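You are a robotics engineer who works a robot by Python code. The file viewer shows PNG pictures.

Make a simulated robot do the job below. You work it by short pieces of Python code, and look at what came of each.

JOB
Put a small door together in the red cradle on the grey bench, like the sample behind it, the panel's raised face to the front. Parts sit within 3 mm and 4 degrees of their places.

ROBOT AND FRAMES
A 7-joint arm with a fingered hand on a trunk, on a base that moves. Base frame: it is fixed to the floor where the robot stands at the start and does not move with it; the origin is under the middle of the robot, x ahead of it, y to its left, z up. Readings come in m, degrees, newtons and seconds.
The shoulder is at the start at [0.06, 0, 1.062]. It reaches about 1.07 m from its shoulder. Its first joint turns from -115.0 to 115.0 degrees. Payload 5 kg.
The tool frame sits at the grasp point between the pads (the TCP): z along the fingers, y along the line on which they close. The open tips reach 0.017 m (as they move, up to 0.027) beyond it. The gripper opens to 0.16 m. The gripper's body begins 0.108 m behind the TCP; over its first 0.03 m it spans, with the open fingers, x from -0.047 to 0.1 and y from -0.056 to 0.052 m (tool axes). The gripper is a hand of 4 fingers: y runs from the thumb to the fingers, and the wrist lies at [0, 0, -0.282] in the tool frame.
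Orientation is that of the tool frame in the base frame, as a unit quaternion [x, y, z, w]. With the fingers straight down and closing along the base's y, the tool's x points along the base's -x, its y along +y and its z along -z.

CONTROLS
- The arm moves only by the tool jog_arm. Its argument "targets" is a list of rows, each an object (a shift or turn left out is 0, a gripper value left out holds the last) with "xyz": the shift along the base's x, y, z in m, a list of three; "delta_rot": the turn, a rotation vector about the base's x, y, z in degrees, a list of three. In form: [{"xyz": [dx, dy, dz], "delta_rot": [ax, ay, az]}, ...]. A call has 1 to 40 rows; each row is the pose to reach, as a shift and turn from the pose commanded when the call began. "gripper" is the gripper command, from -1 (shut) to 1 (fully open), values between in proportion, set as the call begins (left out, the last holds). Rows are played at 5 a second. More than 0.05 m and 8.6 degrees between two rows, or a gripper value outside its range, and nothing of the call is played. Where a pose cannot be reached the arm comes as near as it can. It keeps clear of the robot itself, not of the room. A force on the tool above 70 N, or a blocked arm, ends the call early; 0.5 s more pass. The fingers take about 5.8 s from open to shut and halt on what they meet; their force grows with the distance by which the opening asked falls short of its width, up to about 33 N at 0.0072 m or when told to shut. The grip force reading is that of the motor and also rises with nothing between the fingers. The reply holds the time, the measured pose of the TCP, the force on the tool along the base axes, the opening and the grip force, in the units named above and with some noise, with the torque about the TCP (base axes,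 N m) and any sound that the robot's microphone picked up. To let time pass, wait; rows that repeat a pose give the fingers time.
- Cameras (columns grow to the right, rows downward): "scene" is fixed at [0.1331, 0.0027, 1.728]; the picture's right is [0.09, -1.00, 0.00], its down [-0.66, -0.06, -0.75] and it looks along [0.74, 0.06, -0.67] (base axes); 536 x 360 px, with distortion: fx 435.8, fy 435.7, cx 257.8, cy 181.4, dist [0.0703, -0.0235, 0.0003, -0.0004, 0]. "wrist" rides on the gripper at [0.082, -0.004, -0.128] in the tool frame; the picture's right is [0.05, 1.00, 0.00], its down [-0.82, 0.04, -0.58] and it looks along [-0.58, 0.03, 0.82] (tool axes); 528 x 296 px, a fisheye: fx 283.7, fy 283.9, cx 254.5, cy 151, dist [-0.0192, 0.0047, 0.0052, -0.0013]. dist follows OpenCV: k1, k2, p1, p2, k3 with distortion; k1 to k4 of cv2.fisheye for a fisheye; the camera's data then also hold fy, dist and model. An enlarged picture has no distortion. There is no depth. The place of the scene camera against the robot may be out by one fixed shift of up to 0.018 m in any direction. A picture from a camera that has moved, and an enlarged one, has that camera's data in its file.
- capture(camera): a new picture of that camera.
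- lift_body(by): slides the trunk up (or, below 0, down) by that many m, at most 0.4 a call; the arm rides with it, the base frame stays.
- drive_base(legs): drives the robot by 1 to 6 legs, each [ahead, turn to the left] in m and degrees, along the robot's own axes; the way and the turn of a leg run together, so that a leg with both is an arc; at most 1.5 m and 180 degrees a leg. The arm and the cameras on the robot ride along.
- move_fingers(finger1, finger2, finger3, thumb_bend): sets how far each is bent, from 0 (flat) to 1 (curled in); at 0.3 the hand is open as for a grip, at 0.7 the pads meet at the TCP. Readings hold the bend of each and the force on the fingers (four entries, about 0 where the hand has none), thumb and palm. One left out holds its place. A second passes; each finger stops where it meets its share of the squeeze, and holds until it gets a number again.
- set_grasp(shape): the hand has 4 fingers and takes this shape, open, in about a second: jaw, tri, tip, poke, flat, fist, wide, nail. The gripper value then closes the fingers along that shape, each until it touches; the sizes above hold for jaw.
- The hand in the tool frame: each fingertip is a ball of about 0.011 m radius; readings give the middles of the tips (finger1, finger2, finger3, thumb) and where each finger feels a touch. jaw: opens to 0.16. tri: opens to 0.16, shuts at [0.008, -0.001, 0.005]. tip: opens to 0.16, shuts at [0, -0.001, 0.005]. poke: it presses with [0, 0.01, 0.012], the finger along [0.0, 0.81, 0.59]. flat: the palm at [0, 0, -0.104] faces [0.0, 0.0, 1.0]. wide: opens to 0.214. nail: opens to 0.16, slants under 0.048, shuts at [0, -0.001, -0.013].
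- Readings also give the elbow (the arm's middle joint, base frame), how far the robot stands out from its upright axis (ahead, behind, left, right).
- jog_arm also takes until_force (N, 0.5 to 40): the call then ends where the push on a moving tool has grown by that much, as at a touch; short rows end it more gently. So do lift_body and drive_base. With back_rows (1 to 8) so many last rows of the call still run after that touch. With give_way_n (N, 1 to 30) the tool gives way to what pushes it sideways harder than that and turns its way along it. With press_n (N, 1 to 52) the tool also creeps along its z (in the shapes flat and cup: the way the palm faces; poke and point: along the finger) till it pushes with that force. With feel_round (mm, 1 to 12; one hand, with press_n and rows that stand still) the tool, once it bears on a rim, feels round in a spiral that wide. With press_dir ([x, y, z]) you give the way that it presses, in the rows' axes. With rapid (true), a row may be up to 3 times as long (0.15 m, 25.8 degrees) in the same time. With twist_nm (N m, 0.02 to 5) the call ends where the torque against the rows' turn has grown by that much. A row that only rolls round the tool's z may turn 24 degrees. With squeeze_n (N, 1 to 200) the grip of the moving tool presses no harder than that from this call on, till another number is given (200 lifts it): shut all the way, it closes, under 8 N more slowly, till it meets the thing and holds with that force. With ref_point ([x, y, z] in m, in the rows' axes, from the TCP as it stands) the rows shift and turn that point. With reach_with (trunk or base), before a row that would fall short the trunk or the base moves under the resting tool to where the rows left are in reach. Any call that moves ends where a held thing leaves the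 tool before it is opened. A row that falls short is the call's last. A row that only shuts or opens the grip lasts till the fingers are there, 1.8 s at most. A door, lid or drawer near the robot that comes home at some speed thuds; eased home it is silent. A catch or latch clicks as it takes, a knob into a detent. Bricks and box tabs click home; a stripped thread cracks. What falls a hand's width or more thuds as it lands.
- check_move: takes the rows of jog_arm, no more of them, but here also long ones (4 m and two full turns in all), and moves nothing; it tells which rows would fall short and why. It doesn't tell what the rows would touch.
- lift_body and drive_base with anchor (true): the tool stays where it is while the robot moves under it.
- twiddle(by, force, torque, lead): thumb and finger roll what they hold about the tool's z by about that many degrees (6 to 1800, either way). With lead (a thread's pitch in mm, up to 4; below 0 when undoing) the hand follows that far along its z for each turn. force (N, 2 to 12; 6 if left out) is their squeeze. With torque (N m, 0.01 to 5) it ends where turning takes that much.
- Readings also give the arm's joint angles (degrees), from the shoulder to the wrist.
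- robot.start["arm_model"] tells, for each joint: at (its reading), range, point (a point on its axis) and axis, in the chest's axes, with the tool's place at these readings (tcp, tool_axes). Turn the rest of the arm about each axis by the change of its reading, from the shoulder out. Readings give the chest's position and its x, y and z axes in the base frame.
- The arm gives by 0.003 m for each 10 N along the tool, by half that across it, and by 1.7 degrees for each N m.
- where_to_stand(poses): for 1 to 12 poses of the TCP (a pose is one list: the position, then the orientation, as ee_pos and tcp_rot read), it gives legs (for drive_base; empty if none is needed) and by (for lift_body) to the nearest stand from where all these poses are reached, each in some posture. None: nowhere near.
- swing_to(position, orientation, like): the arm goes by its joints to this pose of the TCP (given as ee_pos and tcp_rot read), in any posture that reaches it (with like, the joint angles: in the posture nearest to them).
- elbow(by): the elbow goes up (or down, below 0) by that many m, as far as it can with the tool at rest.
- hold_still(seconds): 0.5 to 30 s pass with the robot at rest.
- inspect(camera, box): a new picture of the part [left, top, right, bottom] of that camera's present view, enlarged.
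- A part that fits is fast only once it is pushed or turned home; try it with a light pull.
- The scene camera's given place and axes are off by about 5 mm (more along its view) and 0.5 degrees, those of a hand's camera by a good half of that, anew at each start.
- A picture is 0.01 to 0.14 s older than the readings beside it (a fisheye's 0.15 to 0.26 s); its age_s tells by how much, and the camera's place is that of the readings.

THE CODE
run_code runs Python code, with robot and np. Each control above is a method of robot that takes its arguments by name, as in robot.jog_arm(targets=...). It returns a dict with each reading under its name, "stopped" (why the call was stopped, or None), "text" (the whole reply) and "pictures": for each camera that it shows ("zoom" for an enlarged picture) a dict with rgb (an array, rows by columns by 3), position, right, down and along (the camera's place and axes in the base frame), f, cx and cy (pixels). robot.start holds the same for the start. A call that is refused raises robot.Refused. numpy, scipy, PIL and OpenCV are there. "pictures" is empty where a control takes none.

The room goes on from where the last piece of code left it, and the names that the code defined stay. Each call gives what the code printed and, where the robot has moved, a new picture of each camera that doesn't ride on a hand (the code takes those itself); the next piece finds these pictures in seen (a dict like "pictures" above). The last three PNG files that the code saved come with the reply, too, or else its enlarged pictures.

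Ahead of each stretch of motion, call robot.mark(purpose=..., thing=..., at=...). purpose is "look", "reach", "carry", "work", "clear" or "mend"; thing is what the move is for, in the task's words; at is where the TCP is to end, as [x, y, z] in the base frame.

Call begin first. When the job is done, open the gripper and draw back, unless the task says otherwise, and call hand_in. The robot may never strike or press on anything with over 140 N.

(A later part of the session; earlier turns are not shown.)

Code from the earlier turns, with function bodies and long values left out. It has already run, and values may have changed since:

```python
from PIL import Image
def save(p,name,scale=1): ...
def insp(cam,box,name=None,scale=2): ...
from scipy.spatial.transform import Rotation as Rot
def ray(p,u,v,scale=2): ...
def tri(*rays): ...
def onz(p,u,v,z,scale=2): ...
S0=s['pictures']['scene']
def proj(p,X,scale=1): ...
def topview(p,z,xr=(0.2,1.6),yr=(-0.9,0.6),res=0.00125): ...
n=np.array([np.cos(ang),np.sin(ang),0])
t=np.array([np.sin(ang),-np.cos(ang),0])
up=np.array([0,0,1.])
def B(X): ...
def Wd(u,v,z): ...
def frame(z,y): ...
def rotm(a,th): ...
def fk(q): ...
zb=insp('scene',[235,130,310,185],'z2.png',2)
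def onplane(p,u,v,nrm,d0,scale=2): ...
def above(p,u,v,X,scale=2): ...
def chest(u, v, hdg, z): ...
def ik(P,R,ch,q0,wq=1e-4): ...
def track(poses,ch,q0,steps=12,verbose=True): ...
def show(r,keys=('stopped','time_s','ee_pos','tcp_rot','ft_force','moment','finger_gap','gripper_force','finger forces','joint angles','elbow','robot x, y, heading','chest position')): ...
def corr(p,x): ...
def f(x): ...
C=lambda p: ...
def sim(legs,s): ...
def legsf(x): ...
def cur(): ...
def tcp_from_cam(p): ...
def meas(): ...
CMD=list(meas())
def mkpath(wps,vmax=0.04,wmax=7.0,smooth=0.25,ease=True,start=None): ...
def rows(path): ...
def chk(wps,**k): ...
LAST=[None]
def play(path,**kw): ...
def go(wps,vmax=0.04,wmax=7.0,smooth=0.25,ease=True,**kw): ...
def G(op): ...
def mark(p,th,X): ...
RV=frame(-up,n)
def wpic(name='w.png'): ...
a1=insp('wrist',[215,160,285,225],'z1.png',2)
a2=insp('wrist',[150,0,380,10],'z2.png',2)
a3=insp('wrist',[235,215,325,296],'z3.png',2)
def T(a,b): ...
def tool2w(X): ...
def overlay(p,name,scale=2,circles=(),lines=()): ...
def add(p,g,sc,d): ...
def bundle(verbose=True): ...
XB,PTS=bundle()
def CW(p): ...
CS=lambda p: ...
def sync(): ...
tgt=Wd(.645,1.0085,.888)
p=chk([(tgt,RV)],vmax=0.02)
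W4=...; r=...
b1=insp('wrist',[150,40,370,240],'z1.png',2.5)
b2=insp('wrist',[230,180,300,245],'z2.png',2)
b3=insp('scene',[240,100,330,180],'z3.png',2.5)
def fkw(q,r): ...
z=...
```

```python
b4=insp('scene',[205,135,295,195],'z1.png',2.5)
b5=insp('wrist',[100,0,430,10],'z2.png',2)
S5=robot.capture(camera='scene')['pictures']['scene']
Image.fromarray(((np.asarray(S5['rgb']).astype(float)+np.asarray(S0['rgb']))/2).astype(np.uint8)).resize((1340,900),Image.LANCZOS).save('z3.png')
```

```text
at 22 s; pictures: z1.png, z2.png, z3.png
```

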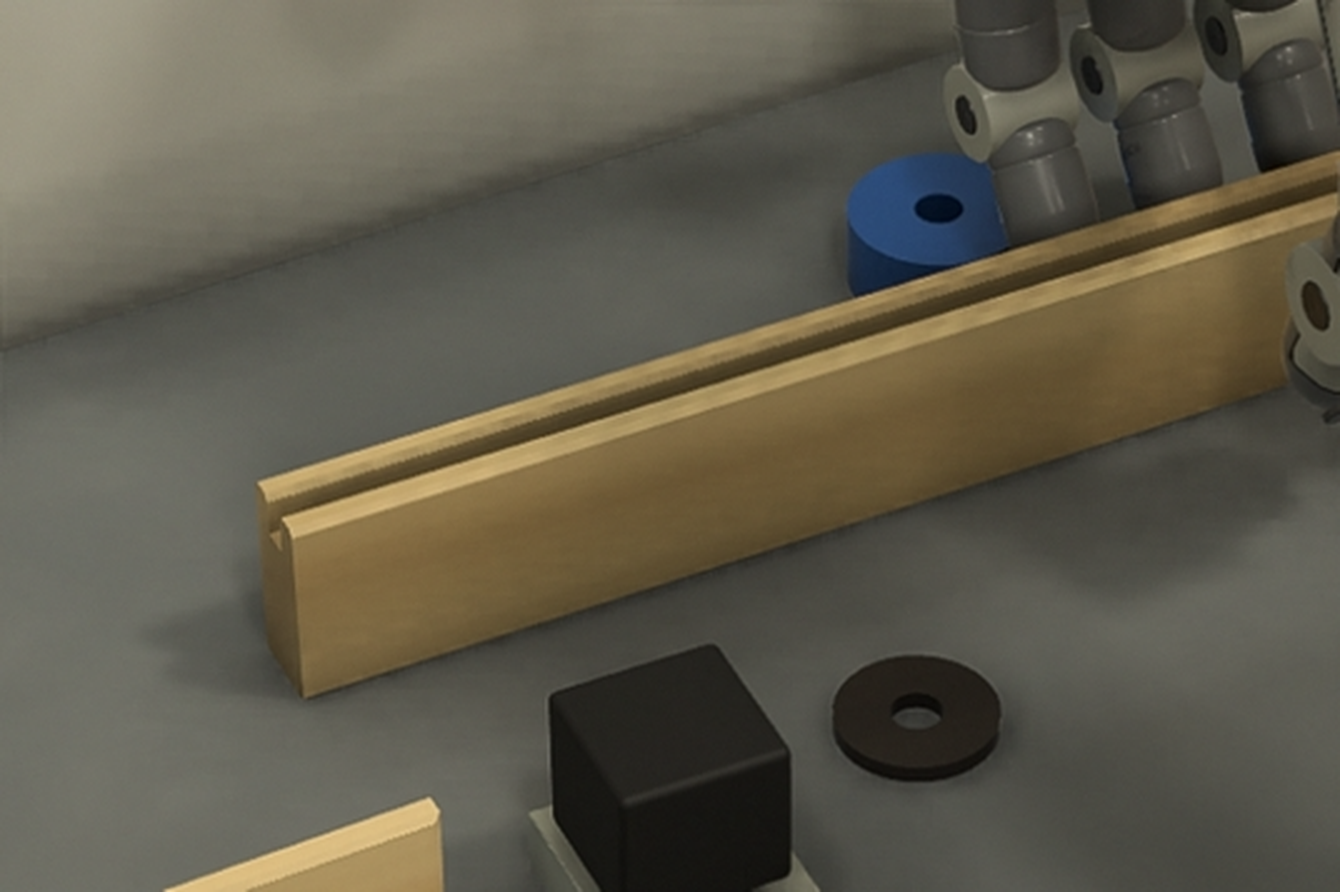

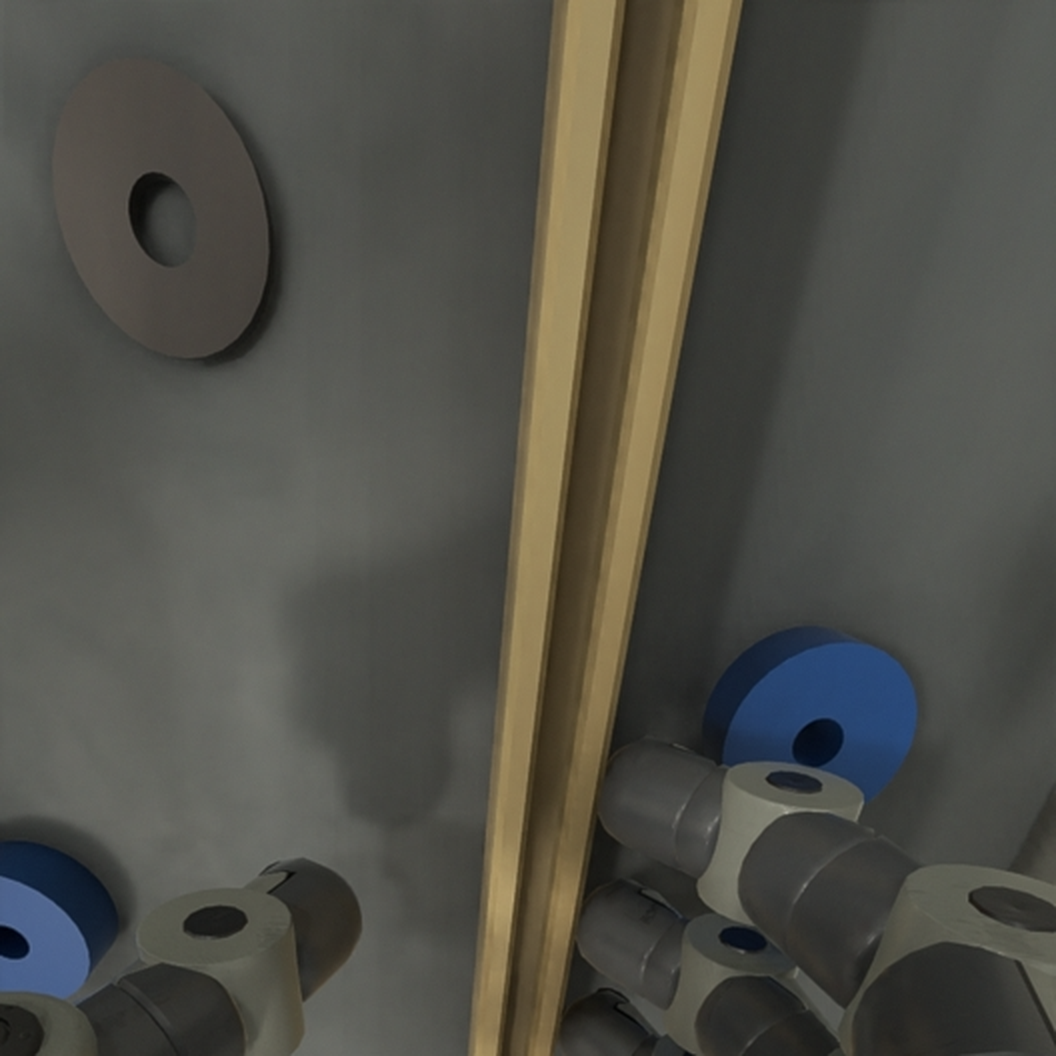

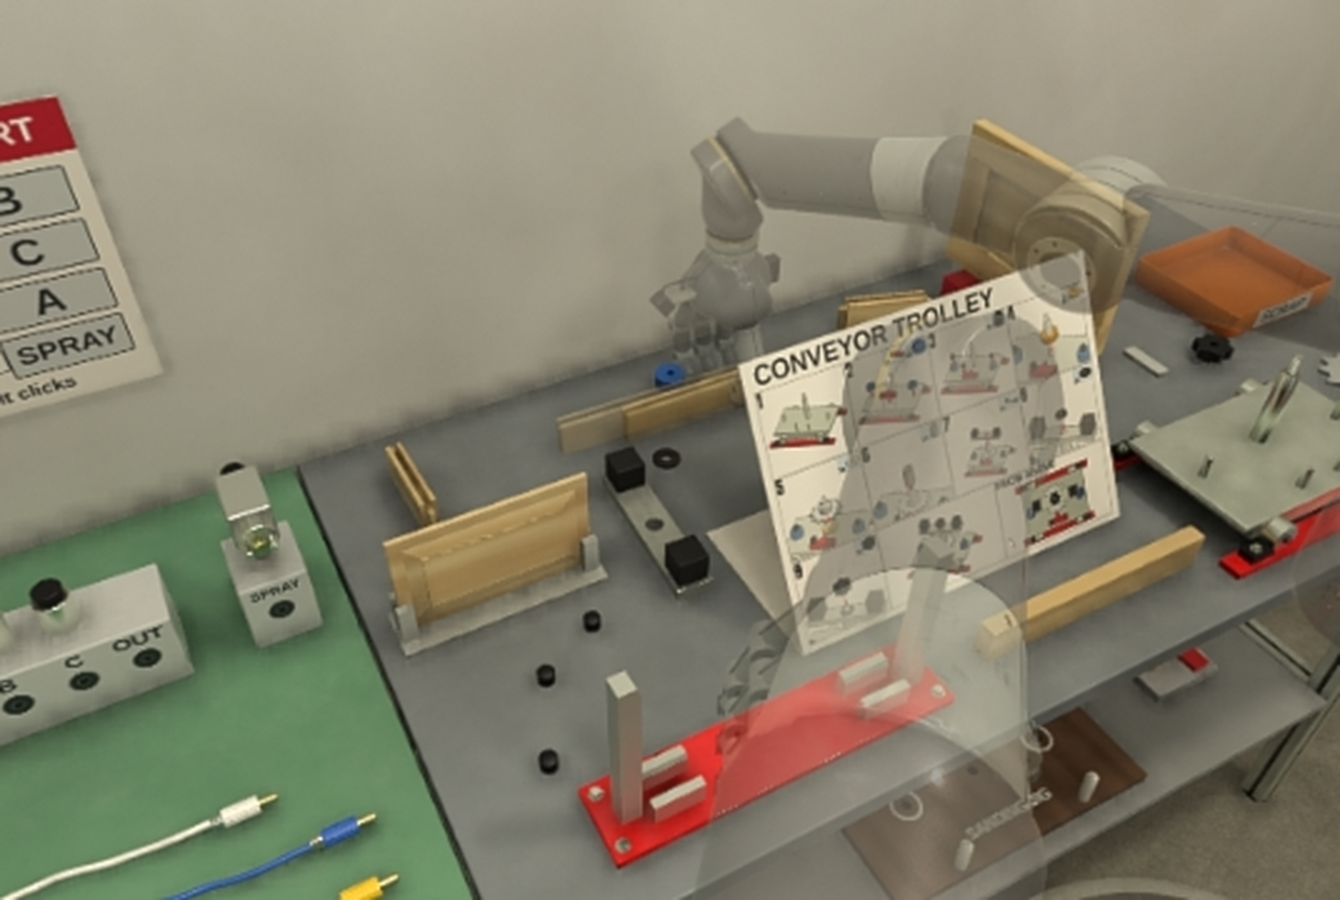

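```python
print('left end',B(onz(CS(b4),303,698,0.859,2.5)),'before',B(onz(CS(zb),262,614,0.859)),B(onz(CS(b4),1283,386,0.859,2.5)),B(onz(CS(zb),866,408,0.859)))
print([B(onz(CW(b5),*q,0.897)) for q in((567,0),(743,0),(476,1055),(556,1055))])
sync()
print(tool2w(r['fingertips']),robot.check_move(targets=[{'xyz':[0,0,0.0]}])['text'])
def lean(b,yaw=0,roll=0):
    return Rot.from_rotvec(up*np.radians(yaw))*Rot.from_rotvec(t*np.radians(roll))*Rot.from_rotvec(n*np.radians(b))*RV
print(B(lean(20).apply([0,0,-1])))
RA=lean(20,-0.8)
p=chk([(Wd(.597,1.0222,.958),RA)],vmax=0.025,wmax=5)
ch=chest(0.8712,0.2098,-0.3,1.242);q,e=ik(Wd(.597,1.0222,.888),RA.as_matrix(),ch,np.array([-18.7,85,-10,25,-14,86,-9.]));print(q,e,B(fk(q)[2]@ch[1].T+ch[0]))
```

```text
left end [0.4256 1.0139 0.859 ] before [0.5044 0.9963 0.859 ] [0.6515 1.0076 0.859 ] [0.669  0.9957 0.859 ]
[array([0.5224, 1.0147, 0.897 ]), array([0.5213, 1.0345, 0.897 ]), array([0.6831, 1.0118, 0.897 ]), array([0.6821, 1.0314, 0.897 ])]
[[ 1.21    0.0444  0.8901]
 [ 1.2259  0.019   0.8893]
 [ 1.2411 -0.0066  0.8896]
 [ 1.1676 -0.0182  0.8922]] every row is in reach
fingertips at the last pose, as now bent (base frame): [[1.21, 0.045, 0.89], [1.225, 0.02, 0.89], [1.241, -0.006, 0.89], [1.168, -0.017, 0.893]]
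[0.342  0.     0.9397]
6 rows every row is in reach
fingertips at the last pose, as now bent (base frame): [[1.195, 0.095, 0.962], [1.209, 0.07, 0.952], [1.224, 0.046, 0.941], [1.152, 0.034, 0.955]]
[-13.3004  83.1217   1.5297  26.7567  -2.6531  78.4601 -15.6047] 2.3200887232490918e-05 [[0.8715 0.2698 1.1421]
 [0.8715 0.2698 1.2421]
 [0.8456 0.3821 1.256 ]
 [0.7831 0.6484 1.2492]
 [0.753  0.7766 1.2436]
 [0.6933 1.0209 1.1527]
 [0.6693 1.0212 1.087 ]]
at 22 s; pictures: scene
```

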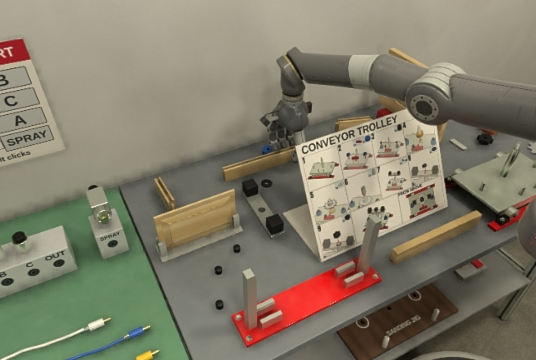

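```python
def still(s=0.5):
    r=robot.hold_still(seconds=s);LAST[0]=r
    print('t',r['time_s'],'F',B(r['ft_force']).round(2),'M',B(r['moment']).round(3),'gap',r['finger_gap'],r['finger forces'],'TCP',B(meas()[0]));return r
r=still(1.0);print(r['fingertips'])
b1=insp('wrist',[150,40,370,240],'z1.png',2.5)
b4=insp('scene',[195,135,295,200],'z2.png',2.5)
b5=insp('wrist',[100,0,430,10],'z3.png',2)
```

```text
t 22.8 F [-1.34  0.5   0.4 ] M [ 0.    0.   -0.03] gap 0.0442 [0.0, 0.1, 0.0, 0.0, 0.0, 0.0] TCP [0.6462 1.0083 0.8961]
[[0.0301, 0.0339, 0.0065], [0.0001, 0.0336, 0.0073], [-0.0296, 0.0327, 0.007], [0.0001, -0.0355, 0.0041]]
at 23 s; pictures: scene, z1.png, z2.png, z3.png
```

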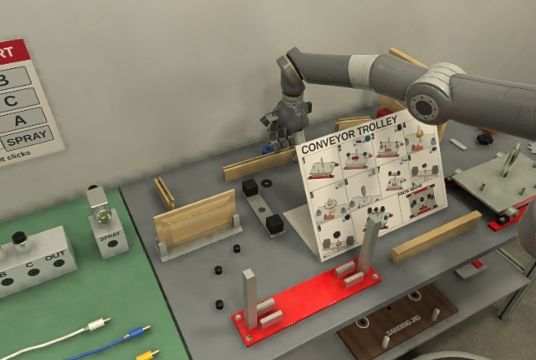

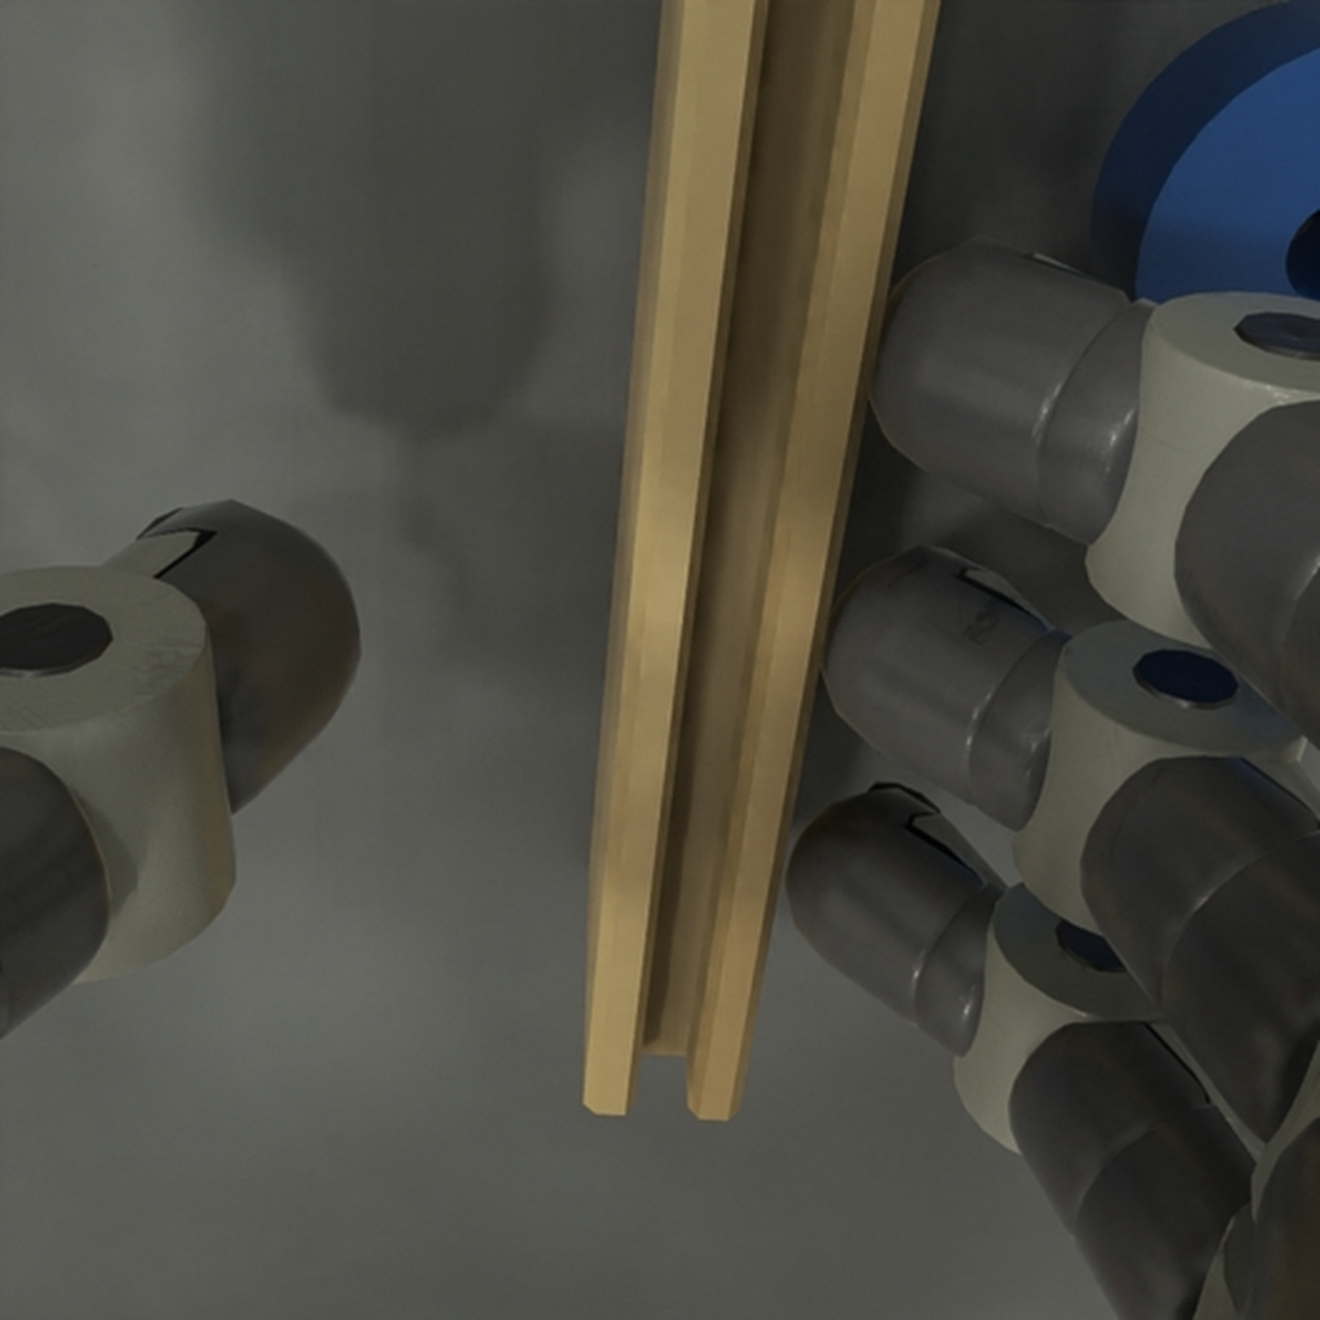

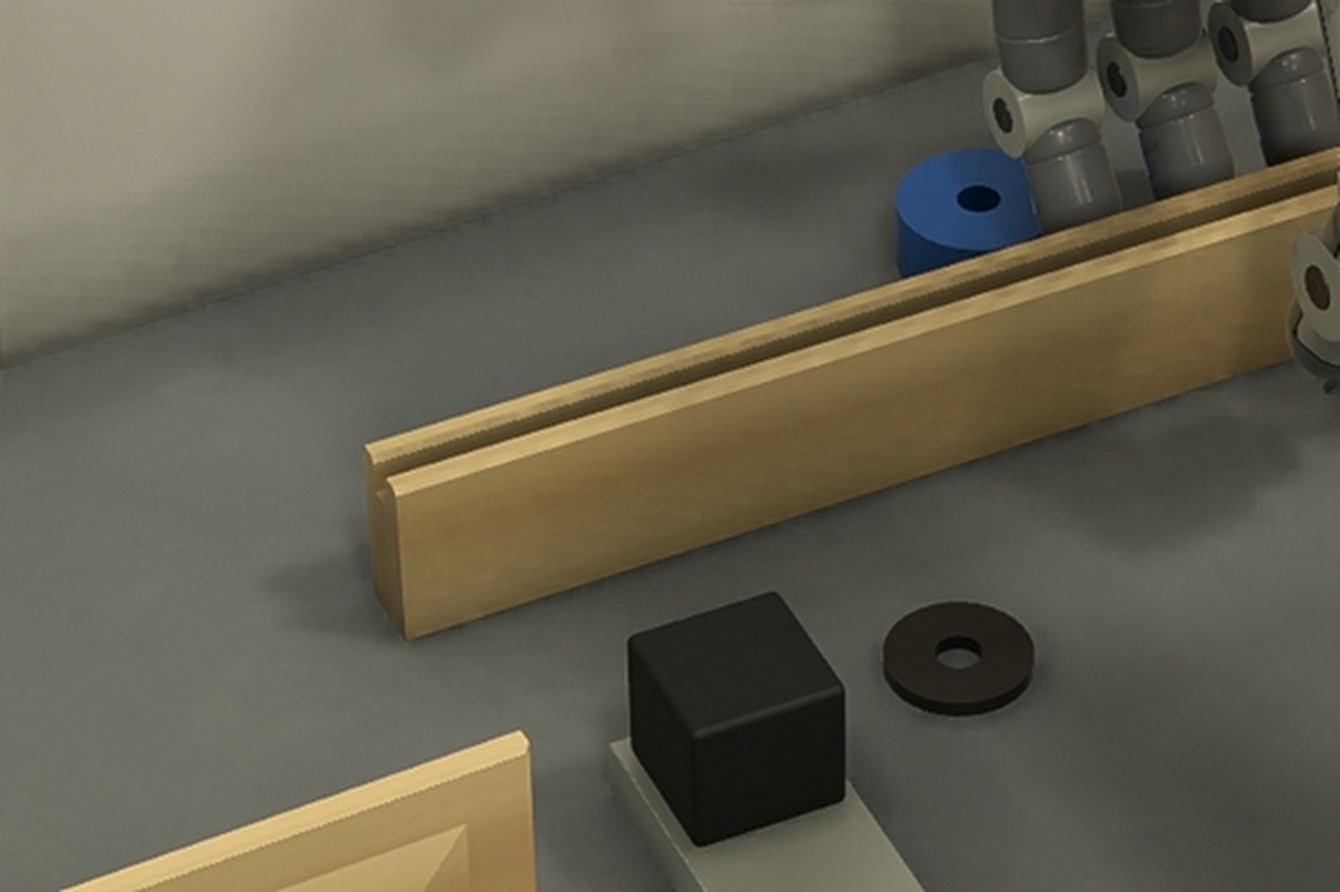

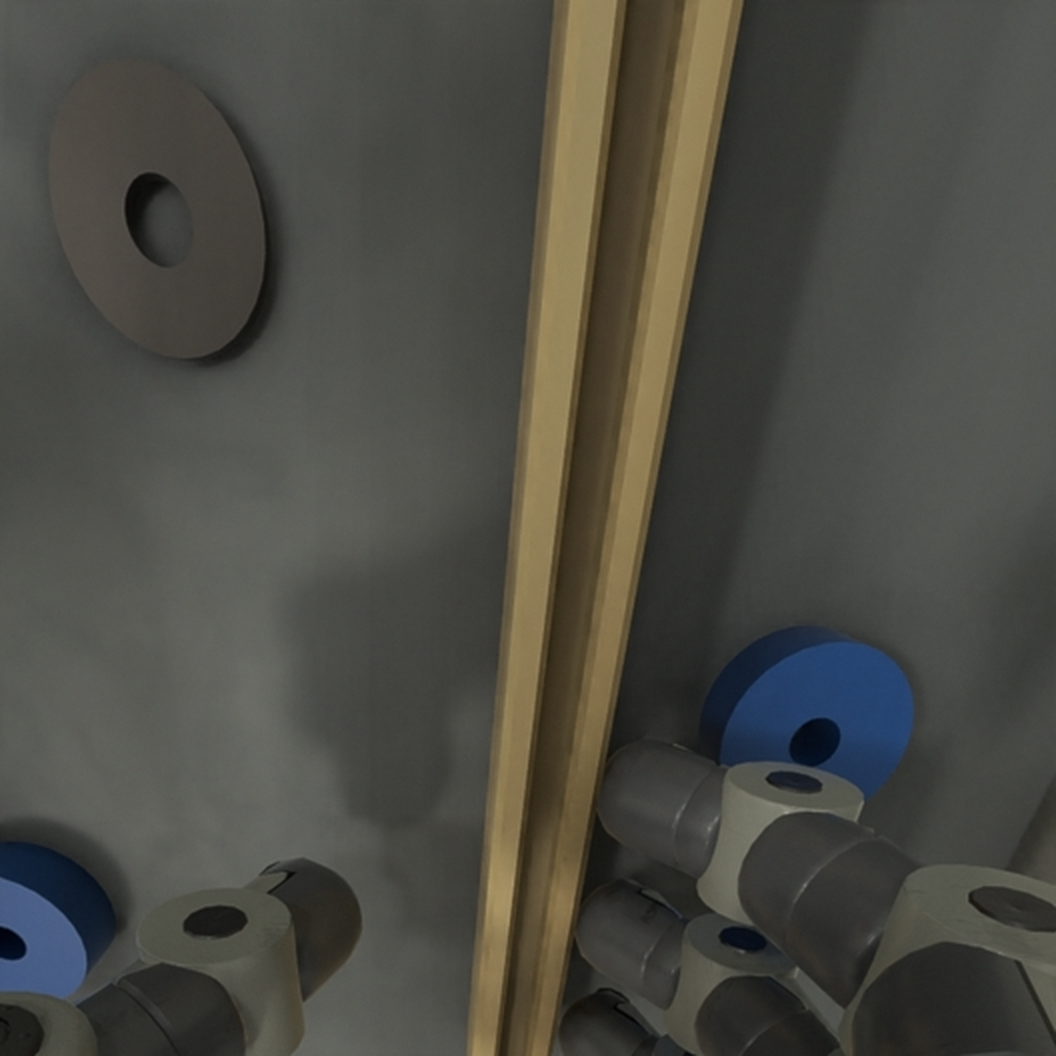

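```python
print('A right end',[B(onz(CW(b1),*q,0.897,2.5)) for q in((583,1104),(739,1111))],'left',B(onz(CS(b4),407,640,0.859,2.5)))
W5=wpic()
def toolpic(p):
    P,R=tcp_from_cam(p);q=dict(CW(p));q['position']=R.inv().apply(q['position']-P)
    for k in('right','down','along'):q[k]=R.inv().apply(q[k])
    return q
ex=np.array([1.,0,0]);ey=np.array([0,1.,0]);ez=np.array([0,0,1.])
for q in((1093,330),(1163,372),(925,207),(980,230),(1197,700)):print(onplane(toolpic(W5),*q,ex,0.042,2.5))
for q in((190,450),(112,490),(378,335),(312,355)):print(onplane(toolpic(W5),*q,ex,0.014,2.5))
print('wall',[B(onz(CW(W5),*q,0.855,2.5)) for q in((1168,0),(1105,265))],[B(onz(CW(a3),*q,0.855)) for q in((1055,725),(920,1055))])
print('red block',[B(onz(CW(a3),*q,0.855)) for q in((0,850),(497,868))])
P,R=meas()
for q in((972,35),(965,138),(945,17),(388,222),(462,295)):
    o,d=ray(CS(b3),*q,2.5);X=o+d*((P-o)@n)/(d@n);print(R.inv().apply(X-P))
```

```text
A right end [array([0.7121, 1.0103, 0.897 ]), array([0.7124, 1.0297, 0.897 ])] left [0.4257 1.0137 0.859 ]
[ 0.042   0.0632 -0.0572]
[ 0.042   0.0703 -0.0665]
[ 0.042   0.0512 -0.0182]
[ 0.042   0.0588 -0.0259]
[ 0.042   0.0432 -0.1116]
[ 0.014  -0.0658 -0.0585]
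[ 0.014  -0.0757 -0.0691]
[ 0.014  -0.0439 -0.0242]
[ 0.014  -0.0544 -0.0315]
wall [array([0.551 , 1.1527, 0.855 ]), array([0.6351, 1.156 , 0.855 ])] [array([0.9913, 1.1532, 0.855 ]), array([1.0956, 1.1533, 0.855 ])]
red block [array([1.038 , 0.9949, 0.855 ]), array([1.0384, 1.074 , 0.855 ])]
[-0.0657  0.0008 -0.1569]
[-0.0664  0.0007 -0.125 ]
[-0.0566  0.0008 -0.1649]
[ 0.1067  0.0001 -0.1525]
[ 0.0854  0.0001 -0.1236]
at 23 s; pictures: w.png
```

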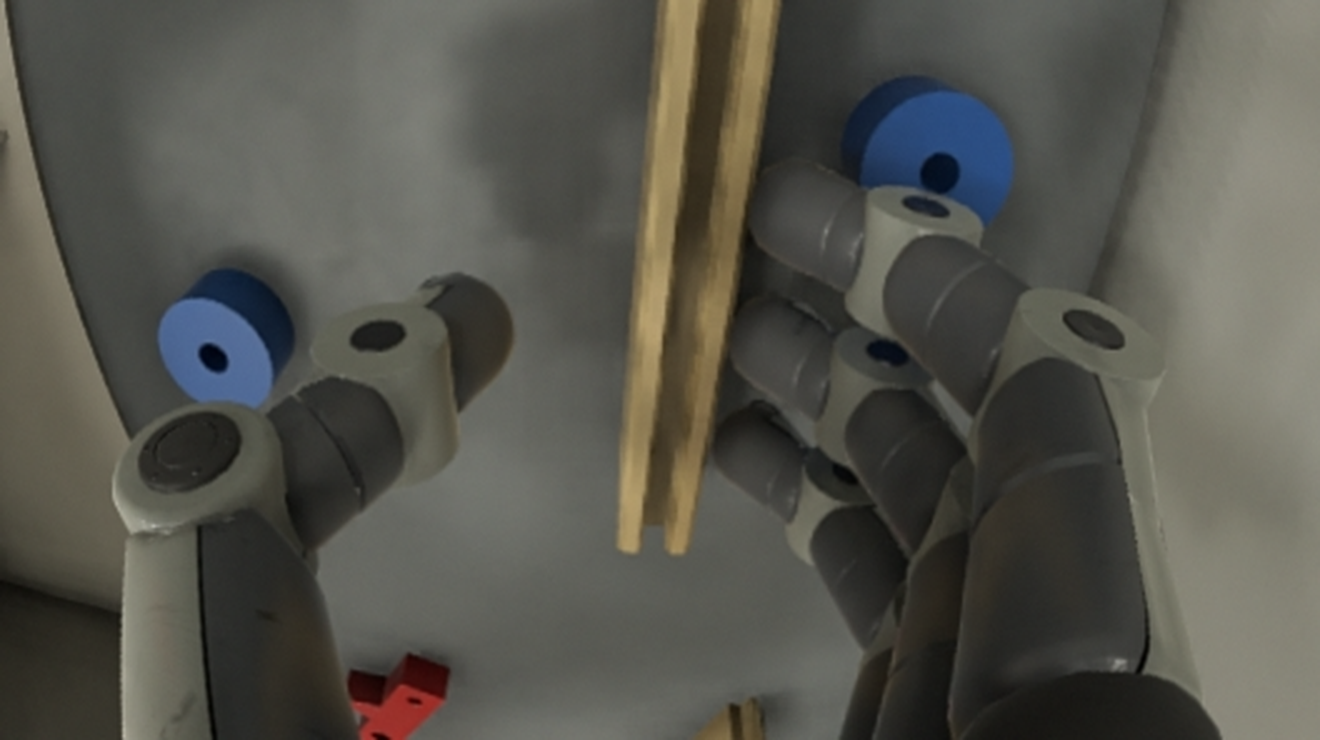

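```python
sync()
R2=lean(14,-18.3)
wps=[(Wd(.665,1.012,.95),lean(5,0)),(Wd(.82,1.025,.985),lean(11,-12)),(Wd(.9488,1.054,.965),R2)]
p=chk(wps)
for P,R in p:print(B(P).round(3))
if 'every' in robot.check_move(targets=rows(p))['text']:
    mark('reach','right stile of the door',Wd(.9488,1.054,.89))
    r=play(p);still()
    c1=insp('wrist',[150,10,370,220],'z1.png',2.5)
    c2=insp('scene',[300,0,480,150],'z2.png',2.5)
```

```text
11 rows every row is in reach
fingertips at the last pose, as now bent (base frame): [[1.424, -0.19, 0.966], [1.431, -0.218, 0.959], [1.438, -0.246, 0.952], [1.365, -0.236, 0.962]]
[0.649 1.009 0.905]
[0.66  1.011 0.928]
[0.685 1.014 0.951]
[0.721 1.017 0.963]
[0.76  1.02  0.971]
[0.799 1.024 0.979]
[0.837 1.029 0.981]
[0.876 1.038 0.976]
[0.914 1.046 0.97 ]
[0.94  1.052 0.966]
[0.949 1.054 0.965]
{'stopped': None, 'time_s': 25.5, 'finger_gap': 0.0442, 'gripper_force': 0.0, 'bend': [0.58, 0.58, 0.58, 0.59], 'finger forces': [0.0, 0.1, 0.0, 0.0, 0.0, 0.0], 'fingertips': [[0.0301, 0.0339, 0.0065], [0.0001, 0.0336, 0.0073], [-0.0296, 0.0327, 0.007], [0.0001, -0.0355, 0.0041]], 'joint angles': [9.4, 83.5, -4.2, 23.7, -5.6, 85.4, -22.7], "joints allow a turn about the tool's z of": [200.0, -150.0]}
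F [-0.4 -0.4  0.2] M [-0.    0.01  0.  ] elbow [0.94  0.651 1.316] chest [0.871 0.21  1.312]
TCP [0.9487 1.0511 0.9649] err mm [-0.1 -2.9 -0.1] deg [-0.06  0.21  0.17]
t 26.0 F [0.36 0.01 0.2 ] M [-0.02   0.025 -0.01 ] gap 0.0442 [0.1, 0.0, 0.0, 0.0, 0.1, 0.1] TCP [0.9484 1.0511 0.9648]
at 26 s; pictures: scene, z1.png, z2.png
```

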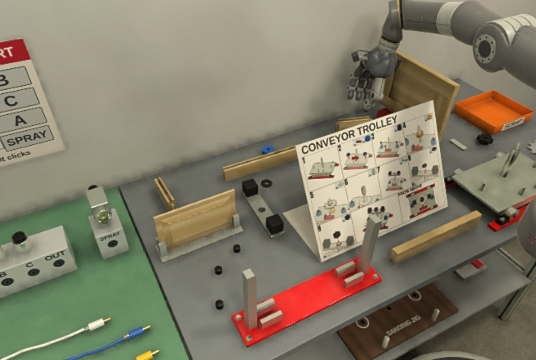

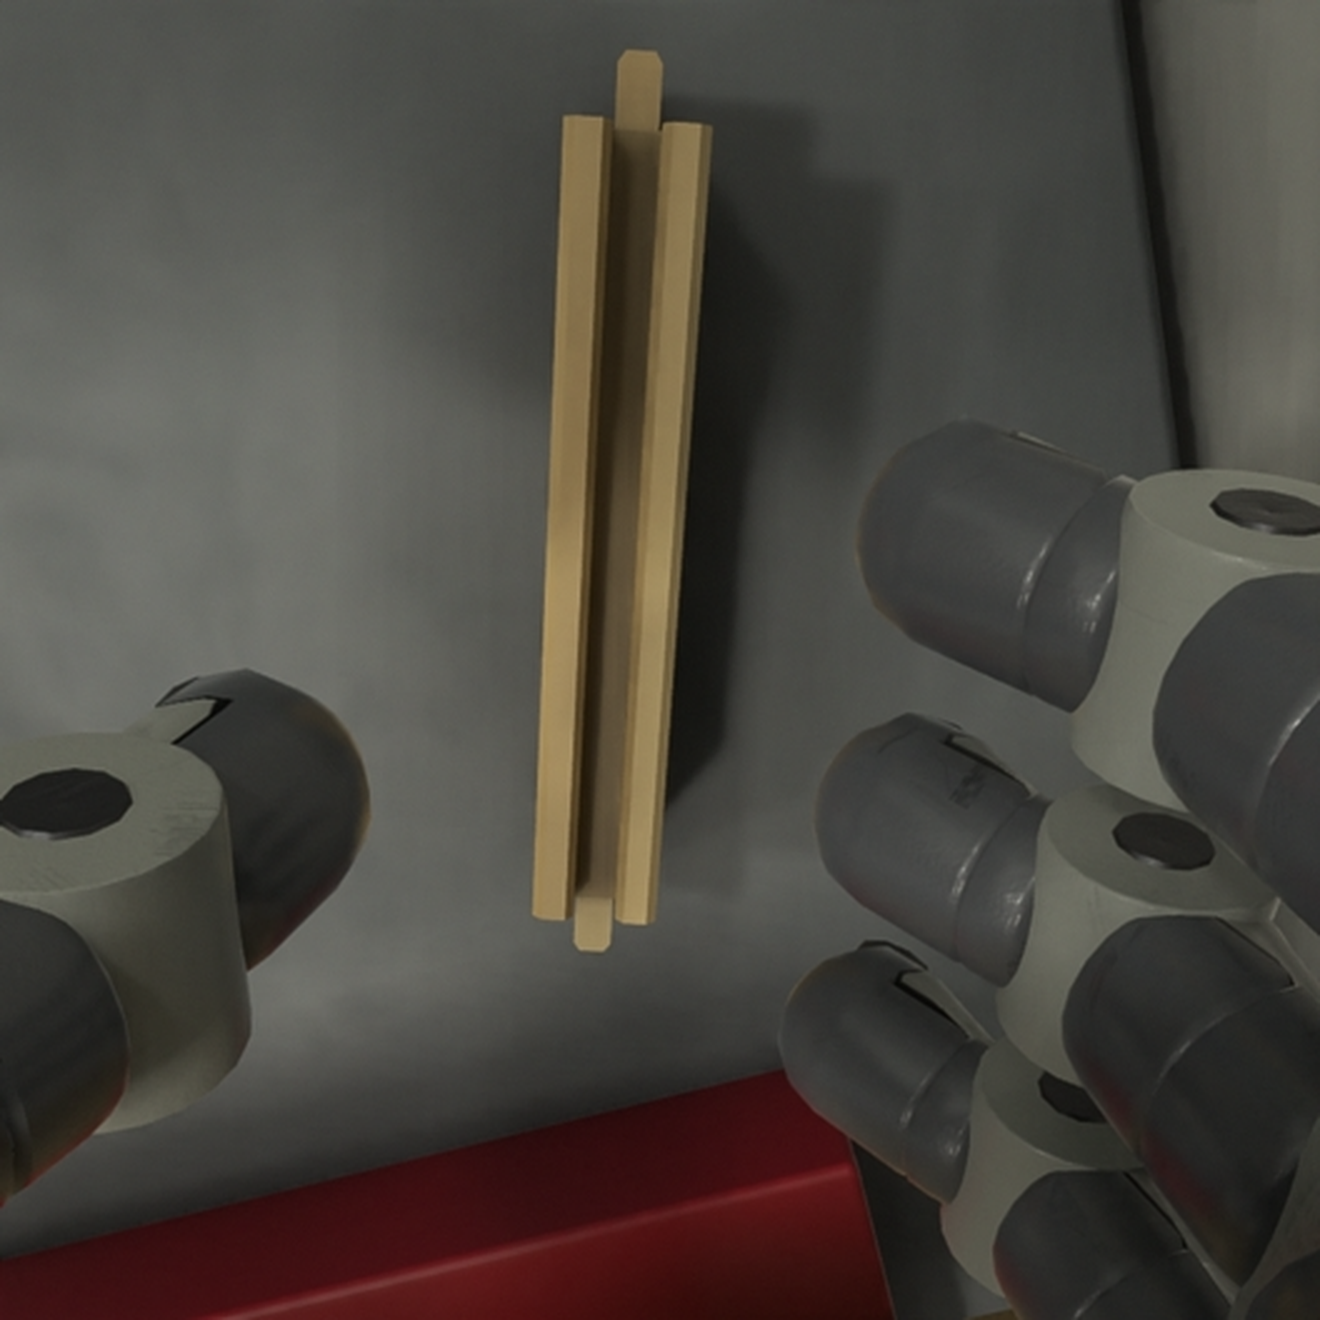

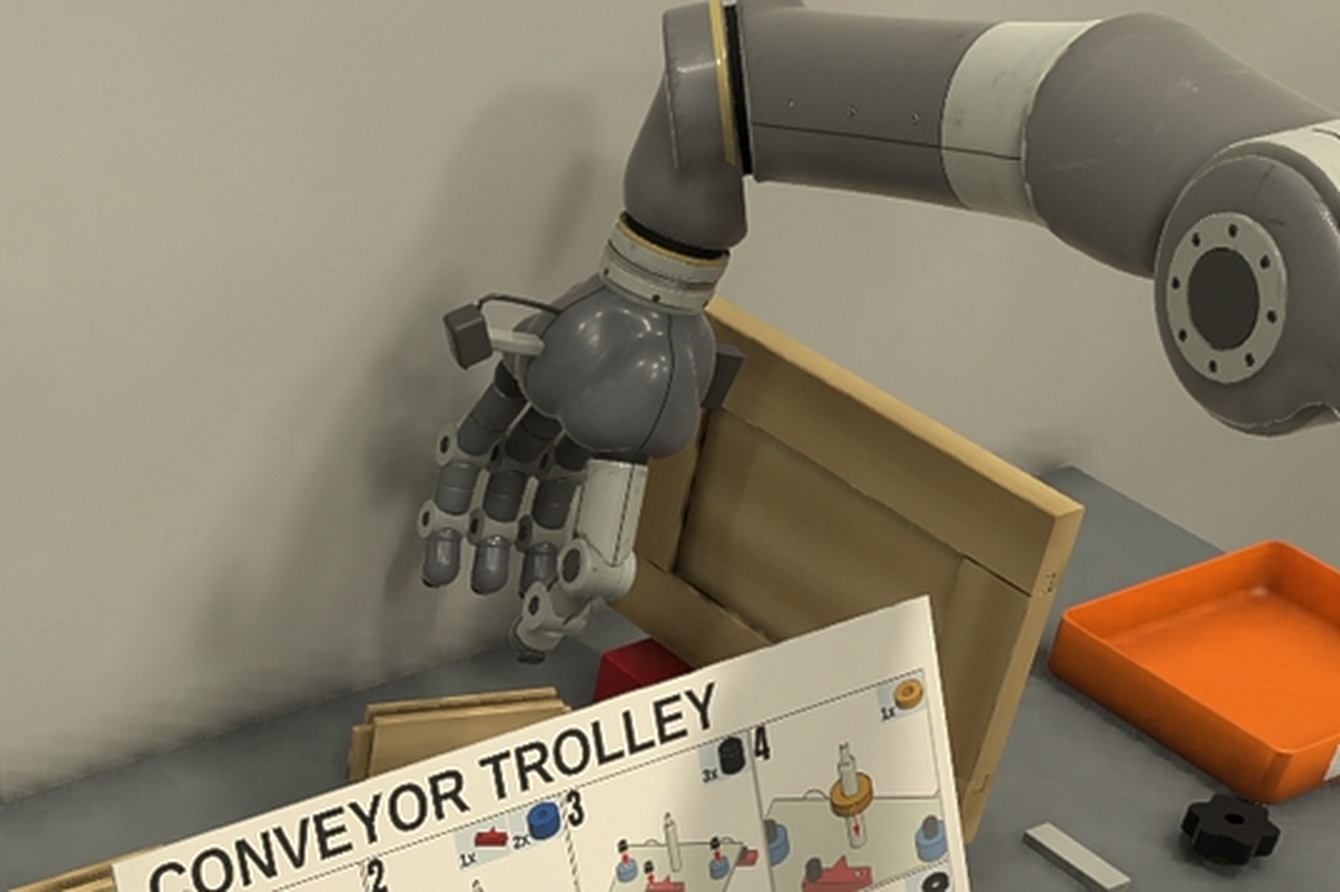

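```python
print(T((CW(c1),701,123,2.5),(CW(a3),779,549)),T((CW(c1),647,925,2.5),(CW(a3),399,980)))
P,R=meas()
for z in (0.898,0.902):
    X=np.array([onz(CW(c1),*q,z,2.5) for q in((564,116),(712,126),(533,914),(655,921))]);print(B(X),'len',np.linalg.norm(X[:2].mean(0)-X[2:].mean(0)),'th',np.linalg.norm(X[0]-X[1]));print('tool',R.inv().apply(X-P))
X=np.array([onz(CW(c1),*q,0.891,2.5) for q in((640,50),(592,952),(618,62),(662,64))]);print('tenons',np.linalg.norm(X[0]-X[1]),np.linalg.norm(X[2]-X[3]))
print('red',B(onz(CW(c1),780,1068,0.857,2.5)),'wall',B(onz(CW(c1),1175,450,0.857,2.5)))
print(B(fkw(LAST[0]['joint angles'],LAST[0])[2]))
```

```text
(array([0.8828, 1.0848, 0.8971]), [0.0015, 0.0015]) (array([0.9893, 1.05  , 0.8968]), [0.0018, 0.0018])
[[0.8779 1.0665 0.898 ]
 [0.8839 1.0846 0.898 ]
 [0.9828 1.0317 0.898 ]
 [0.9889 1.0497 0.898 ]] len 0.11063423208438802 th 0.019056316842929234
tool [[ 0.0533 -0.0072  0.0824]
 [ 0.0532  0.0119  0.0823]
 [-0.0539 -0.0076  0.0553]
 [-0.0541  0.0114  0.0552]]
[[0.8784 1.0665 0.902 ]
 [0.8843 1.0842 0.902 ]
 [0.9813 1.0323 0.902 ]
 [0.9873 1.05   0.902 ]] len 0.1085299632918523 th 0.01869386471506837
tool [[ 0.0538 -0.0071  0.0784]
 [ 0.0537  0.0116  0.0783]
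 [-0.0514 -0.0075  0.0519]
 [-0.0516  0.0112  0.0518]]
tenons 0.12863680415603515 0.005774062811883601
red [1.0418 1.0624 0.857 ] wall [0.9464 1.1513 0.857 ]
[[0.8718 0.2697 1.212 ]
 [0.8718 0.2698 1.312 ]
 [0.8911 0.3834 1.3254]
 [0.9396 0.6526 1.3173]
 [0.9628 0.7824 1.3178]
 [1.0133 1.0328 1.239 ]
 [0.9969 1.038  1.1712]]
at 26 s; pictures: none, as the robot has not moved
```

```python
r=robot.lift_body(by=-0.075,until_force=6);show(r);sync()
if r['stopped'] is None:
    still()
    c3=insp('wrist',[150,0,370,220],'z1.png',2.5)
```

```text
{'stopped': None, 'time_s': 31.2, 'ee_pos': [1.3991, -0.2287, 0.8894], 'tcp_rot': [0.607, 0.785, 0.075, -0.098], 'ft_force': [0.3, 0.2, 1.1], 'moment': [-0.01, 0.02, -0.01], 'finger_gap': 0.0442, 'gripper_force': 0.1, 'finger forces': [0.0, 0.0, 0.0, 0.0, 0.0, 0.1], 'joint angles': [8.9, 83.8, -6.3, 23.4, -3.5, 85.5, -23.1], 'elbow': [1.0547, -0.4345, 1.2448], 'robot x, y, heading': [0.6491, -0.6187, 32.6], 'chest position': [0.6475, -0.6202, 1.2403]}
TCP bench [0.9483 1.0538 0.8894]
t 31.7 F [ 1.32  0.58 -0.8 ] M [ 0.02  -0.025 -0.03 ] gap 0.0442 [0.0, 0.1, 0.1, 0.0, 0.0, 0.1] TCP [0.9477 1.0532 0.8897]
at 32 s; pictures: scene, z1.png
```

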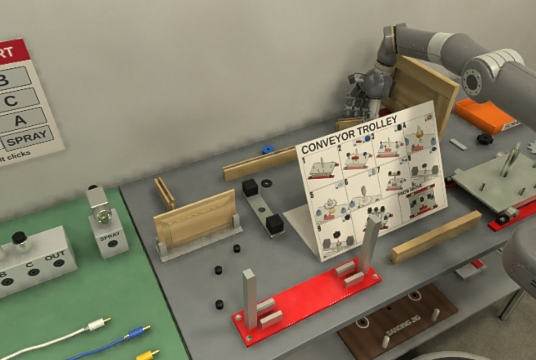

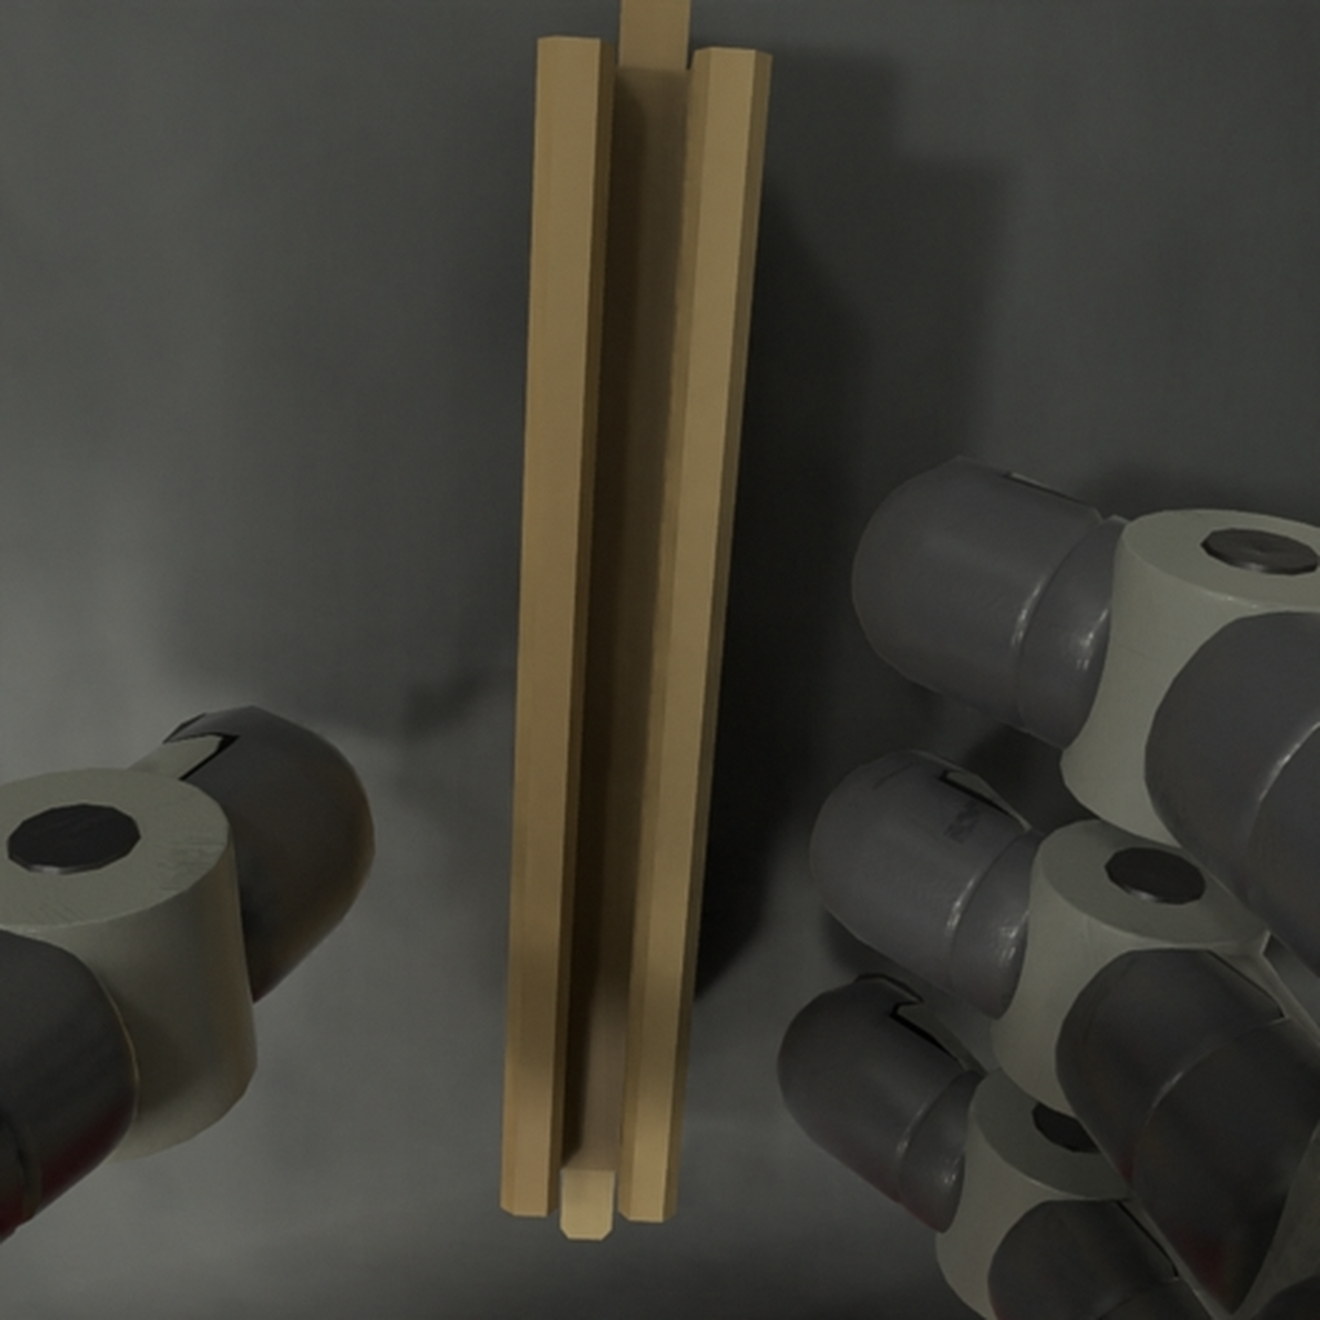

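```python
print(T((CW(c1),701,123,2.5),(CW(c3),755,49,2.5)),T((CW(c1),647,925,2.5),(CW(c3),664,1222,2.5)))
sync()
tg=(CMD[0]+CMD[1].apply([0,0.001,0]),CMD[1])
r=play([tg]*7,gripper=-1)
still()
c4=insp('wrist',[150,0,370,220],'z1.png',2.5)
```

```text
(array([0.8861, 1.0816, 0.9233]), [0.0007, 0.0007]) (array([0.9907, 1.0491, 0.895 ]), [0.001, 0.001])
{'stopped': None, 'time_s': 33.6, 'mean force': [0.21, -0.28, 0.17], 'finger_gap': 0.016, 'gripper_force': 33.1, 'bend': [0.67, 0.67, 0.68, 0.65], 'finger forces': [10.1, 10.4, 10.3, 0.0, 30.7, 0.0], 'fingertips': [[0.0301, 0.0156, 0.006], [-0.0007, 0.0163, 0.0055], [-0.0295, 0.0159, 0.0057], [0.0, -0.0195, 0.0024]], 'touch': [[0.0296, 0.008, 0.0063], [-0.0007, 0.008, 0.0047], [-0.0299, 0.0083, 0.005], [0.0001, -0.0113, 0.0028]], 'joint angles': [9.0, 84.7, -6.5, 21.8, -3.8, 86.5, -23.2], "joints allow a turn about the tool's z of": [200.0, -150.0]}
F [ 0.4 -0.5  0.6] M [ 0.01  0.02 -0.01] elbow [0.941 0.651 1.238] chest [0.872 0.21  1.24 ]
TCP [0.9466 1.0537 0.8893] err mm [-1.5 -0.5 -0.5] deg [ 0.11 -0.05 -0.06]
t 34.1 F [0.16 0.25 0.6 ] M [-0.019 -0.011 -0.04 ] gap 0.016 [9.9, 10.0, 9.9, 0.1, 29.5, 0.0] TCP [0.9466 1.0537 0.8894]
at 34 s; pictures: scene, z1.png
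```

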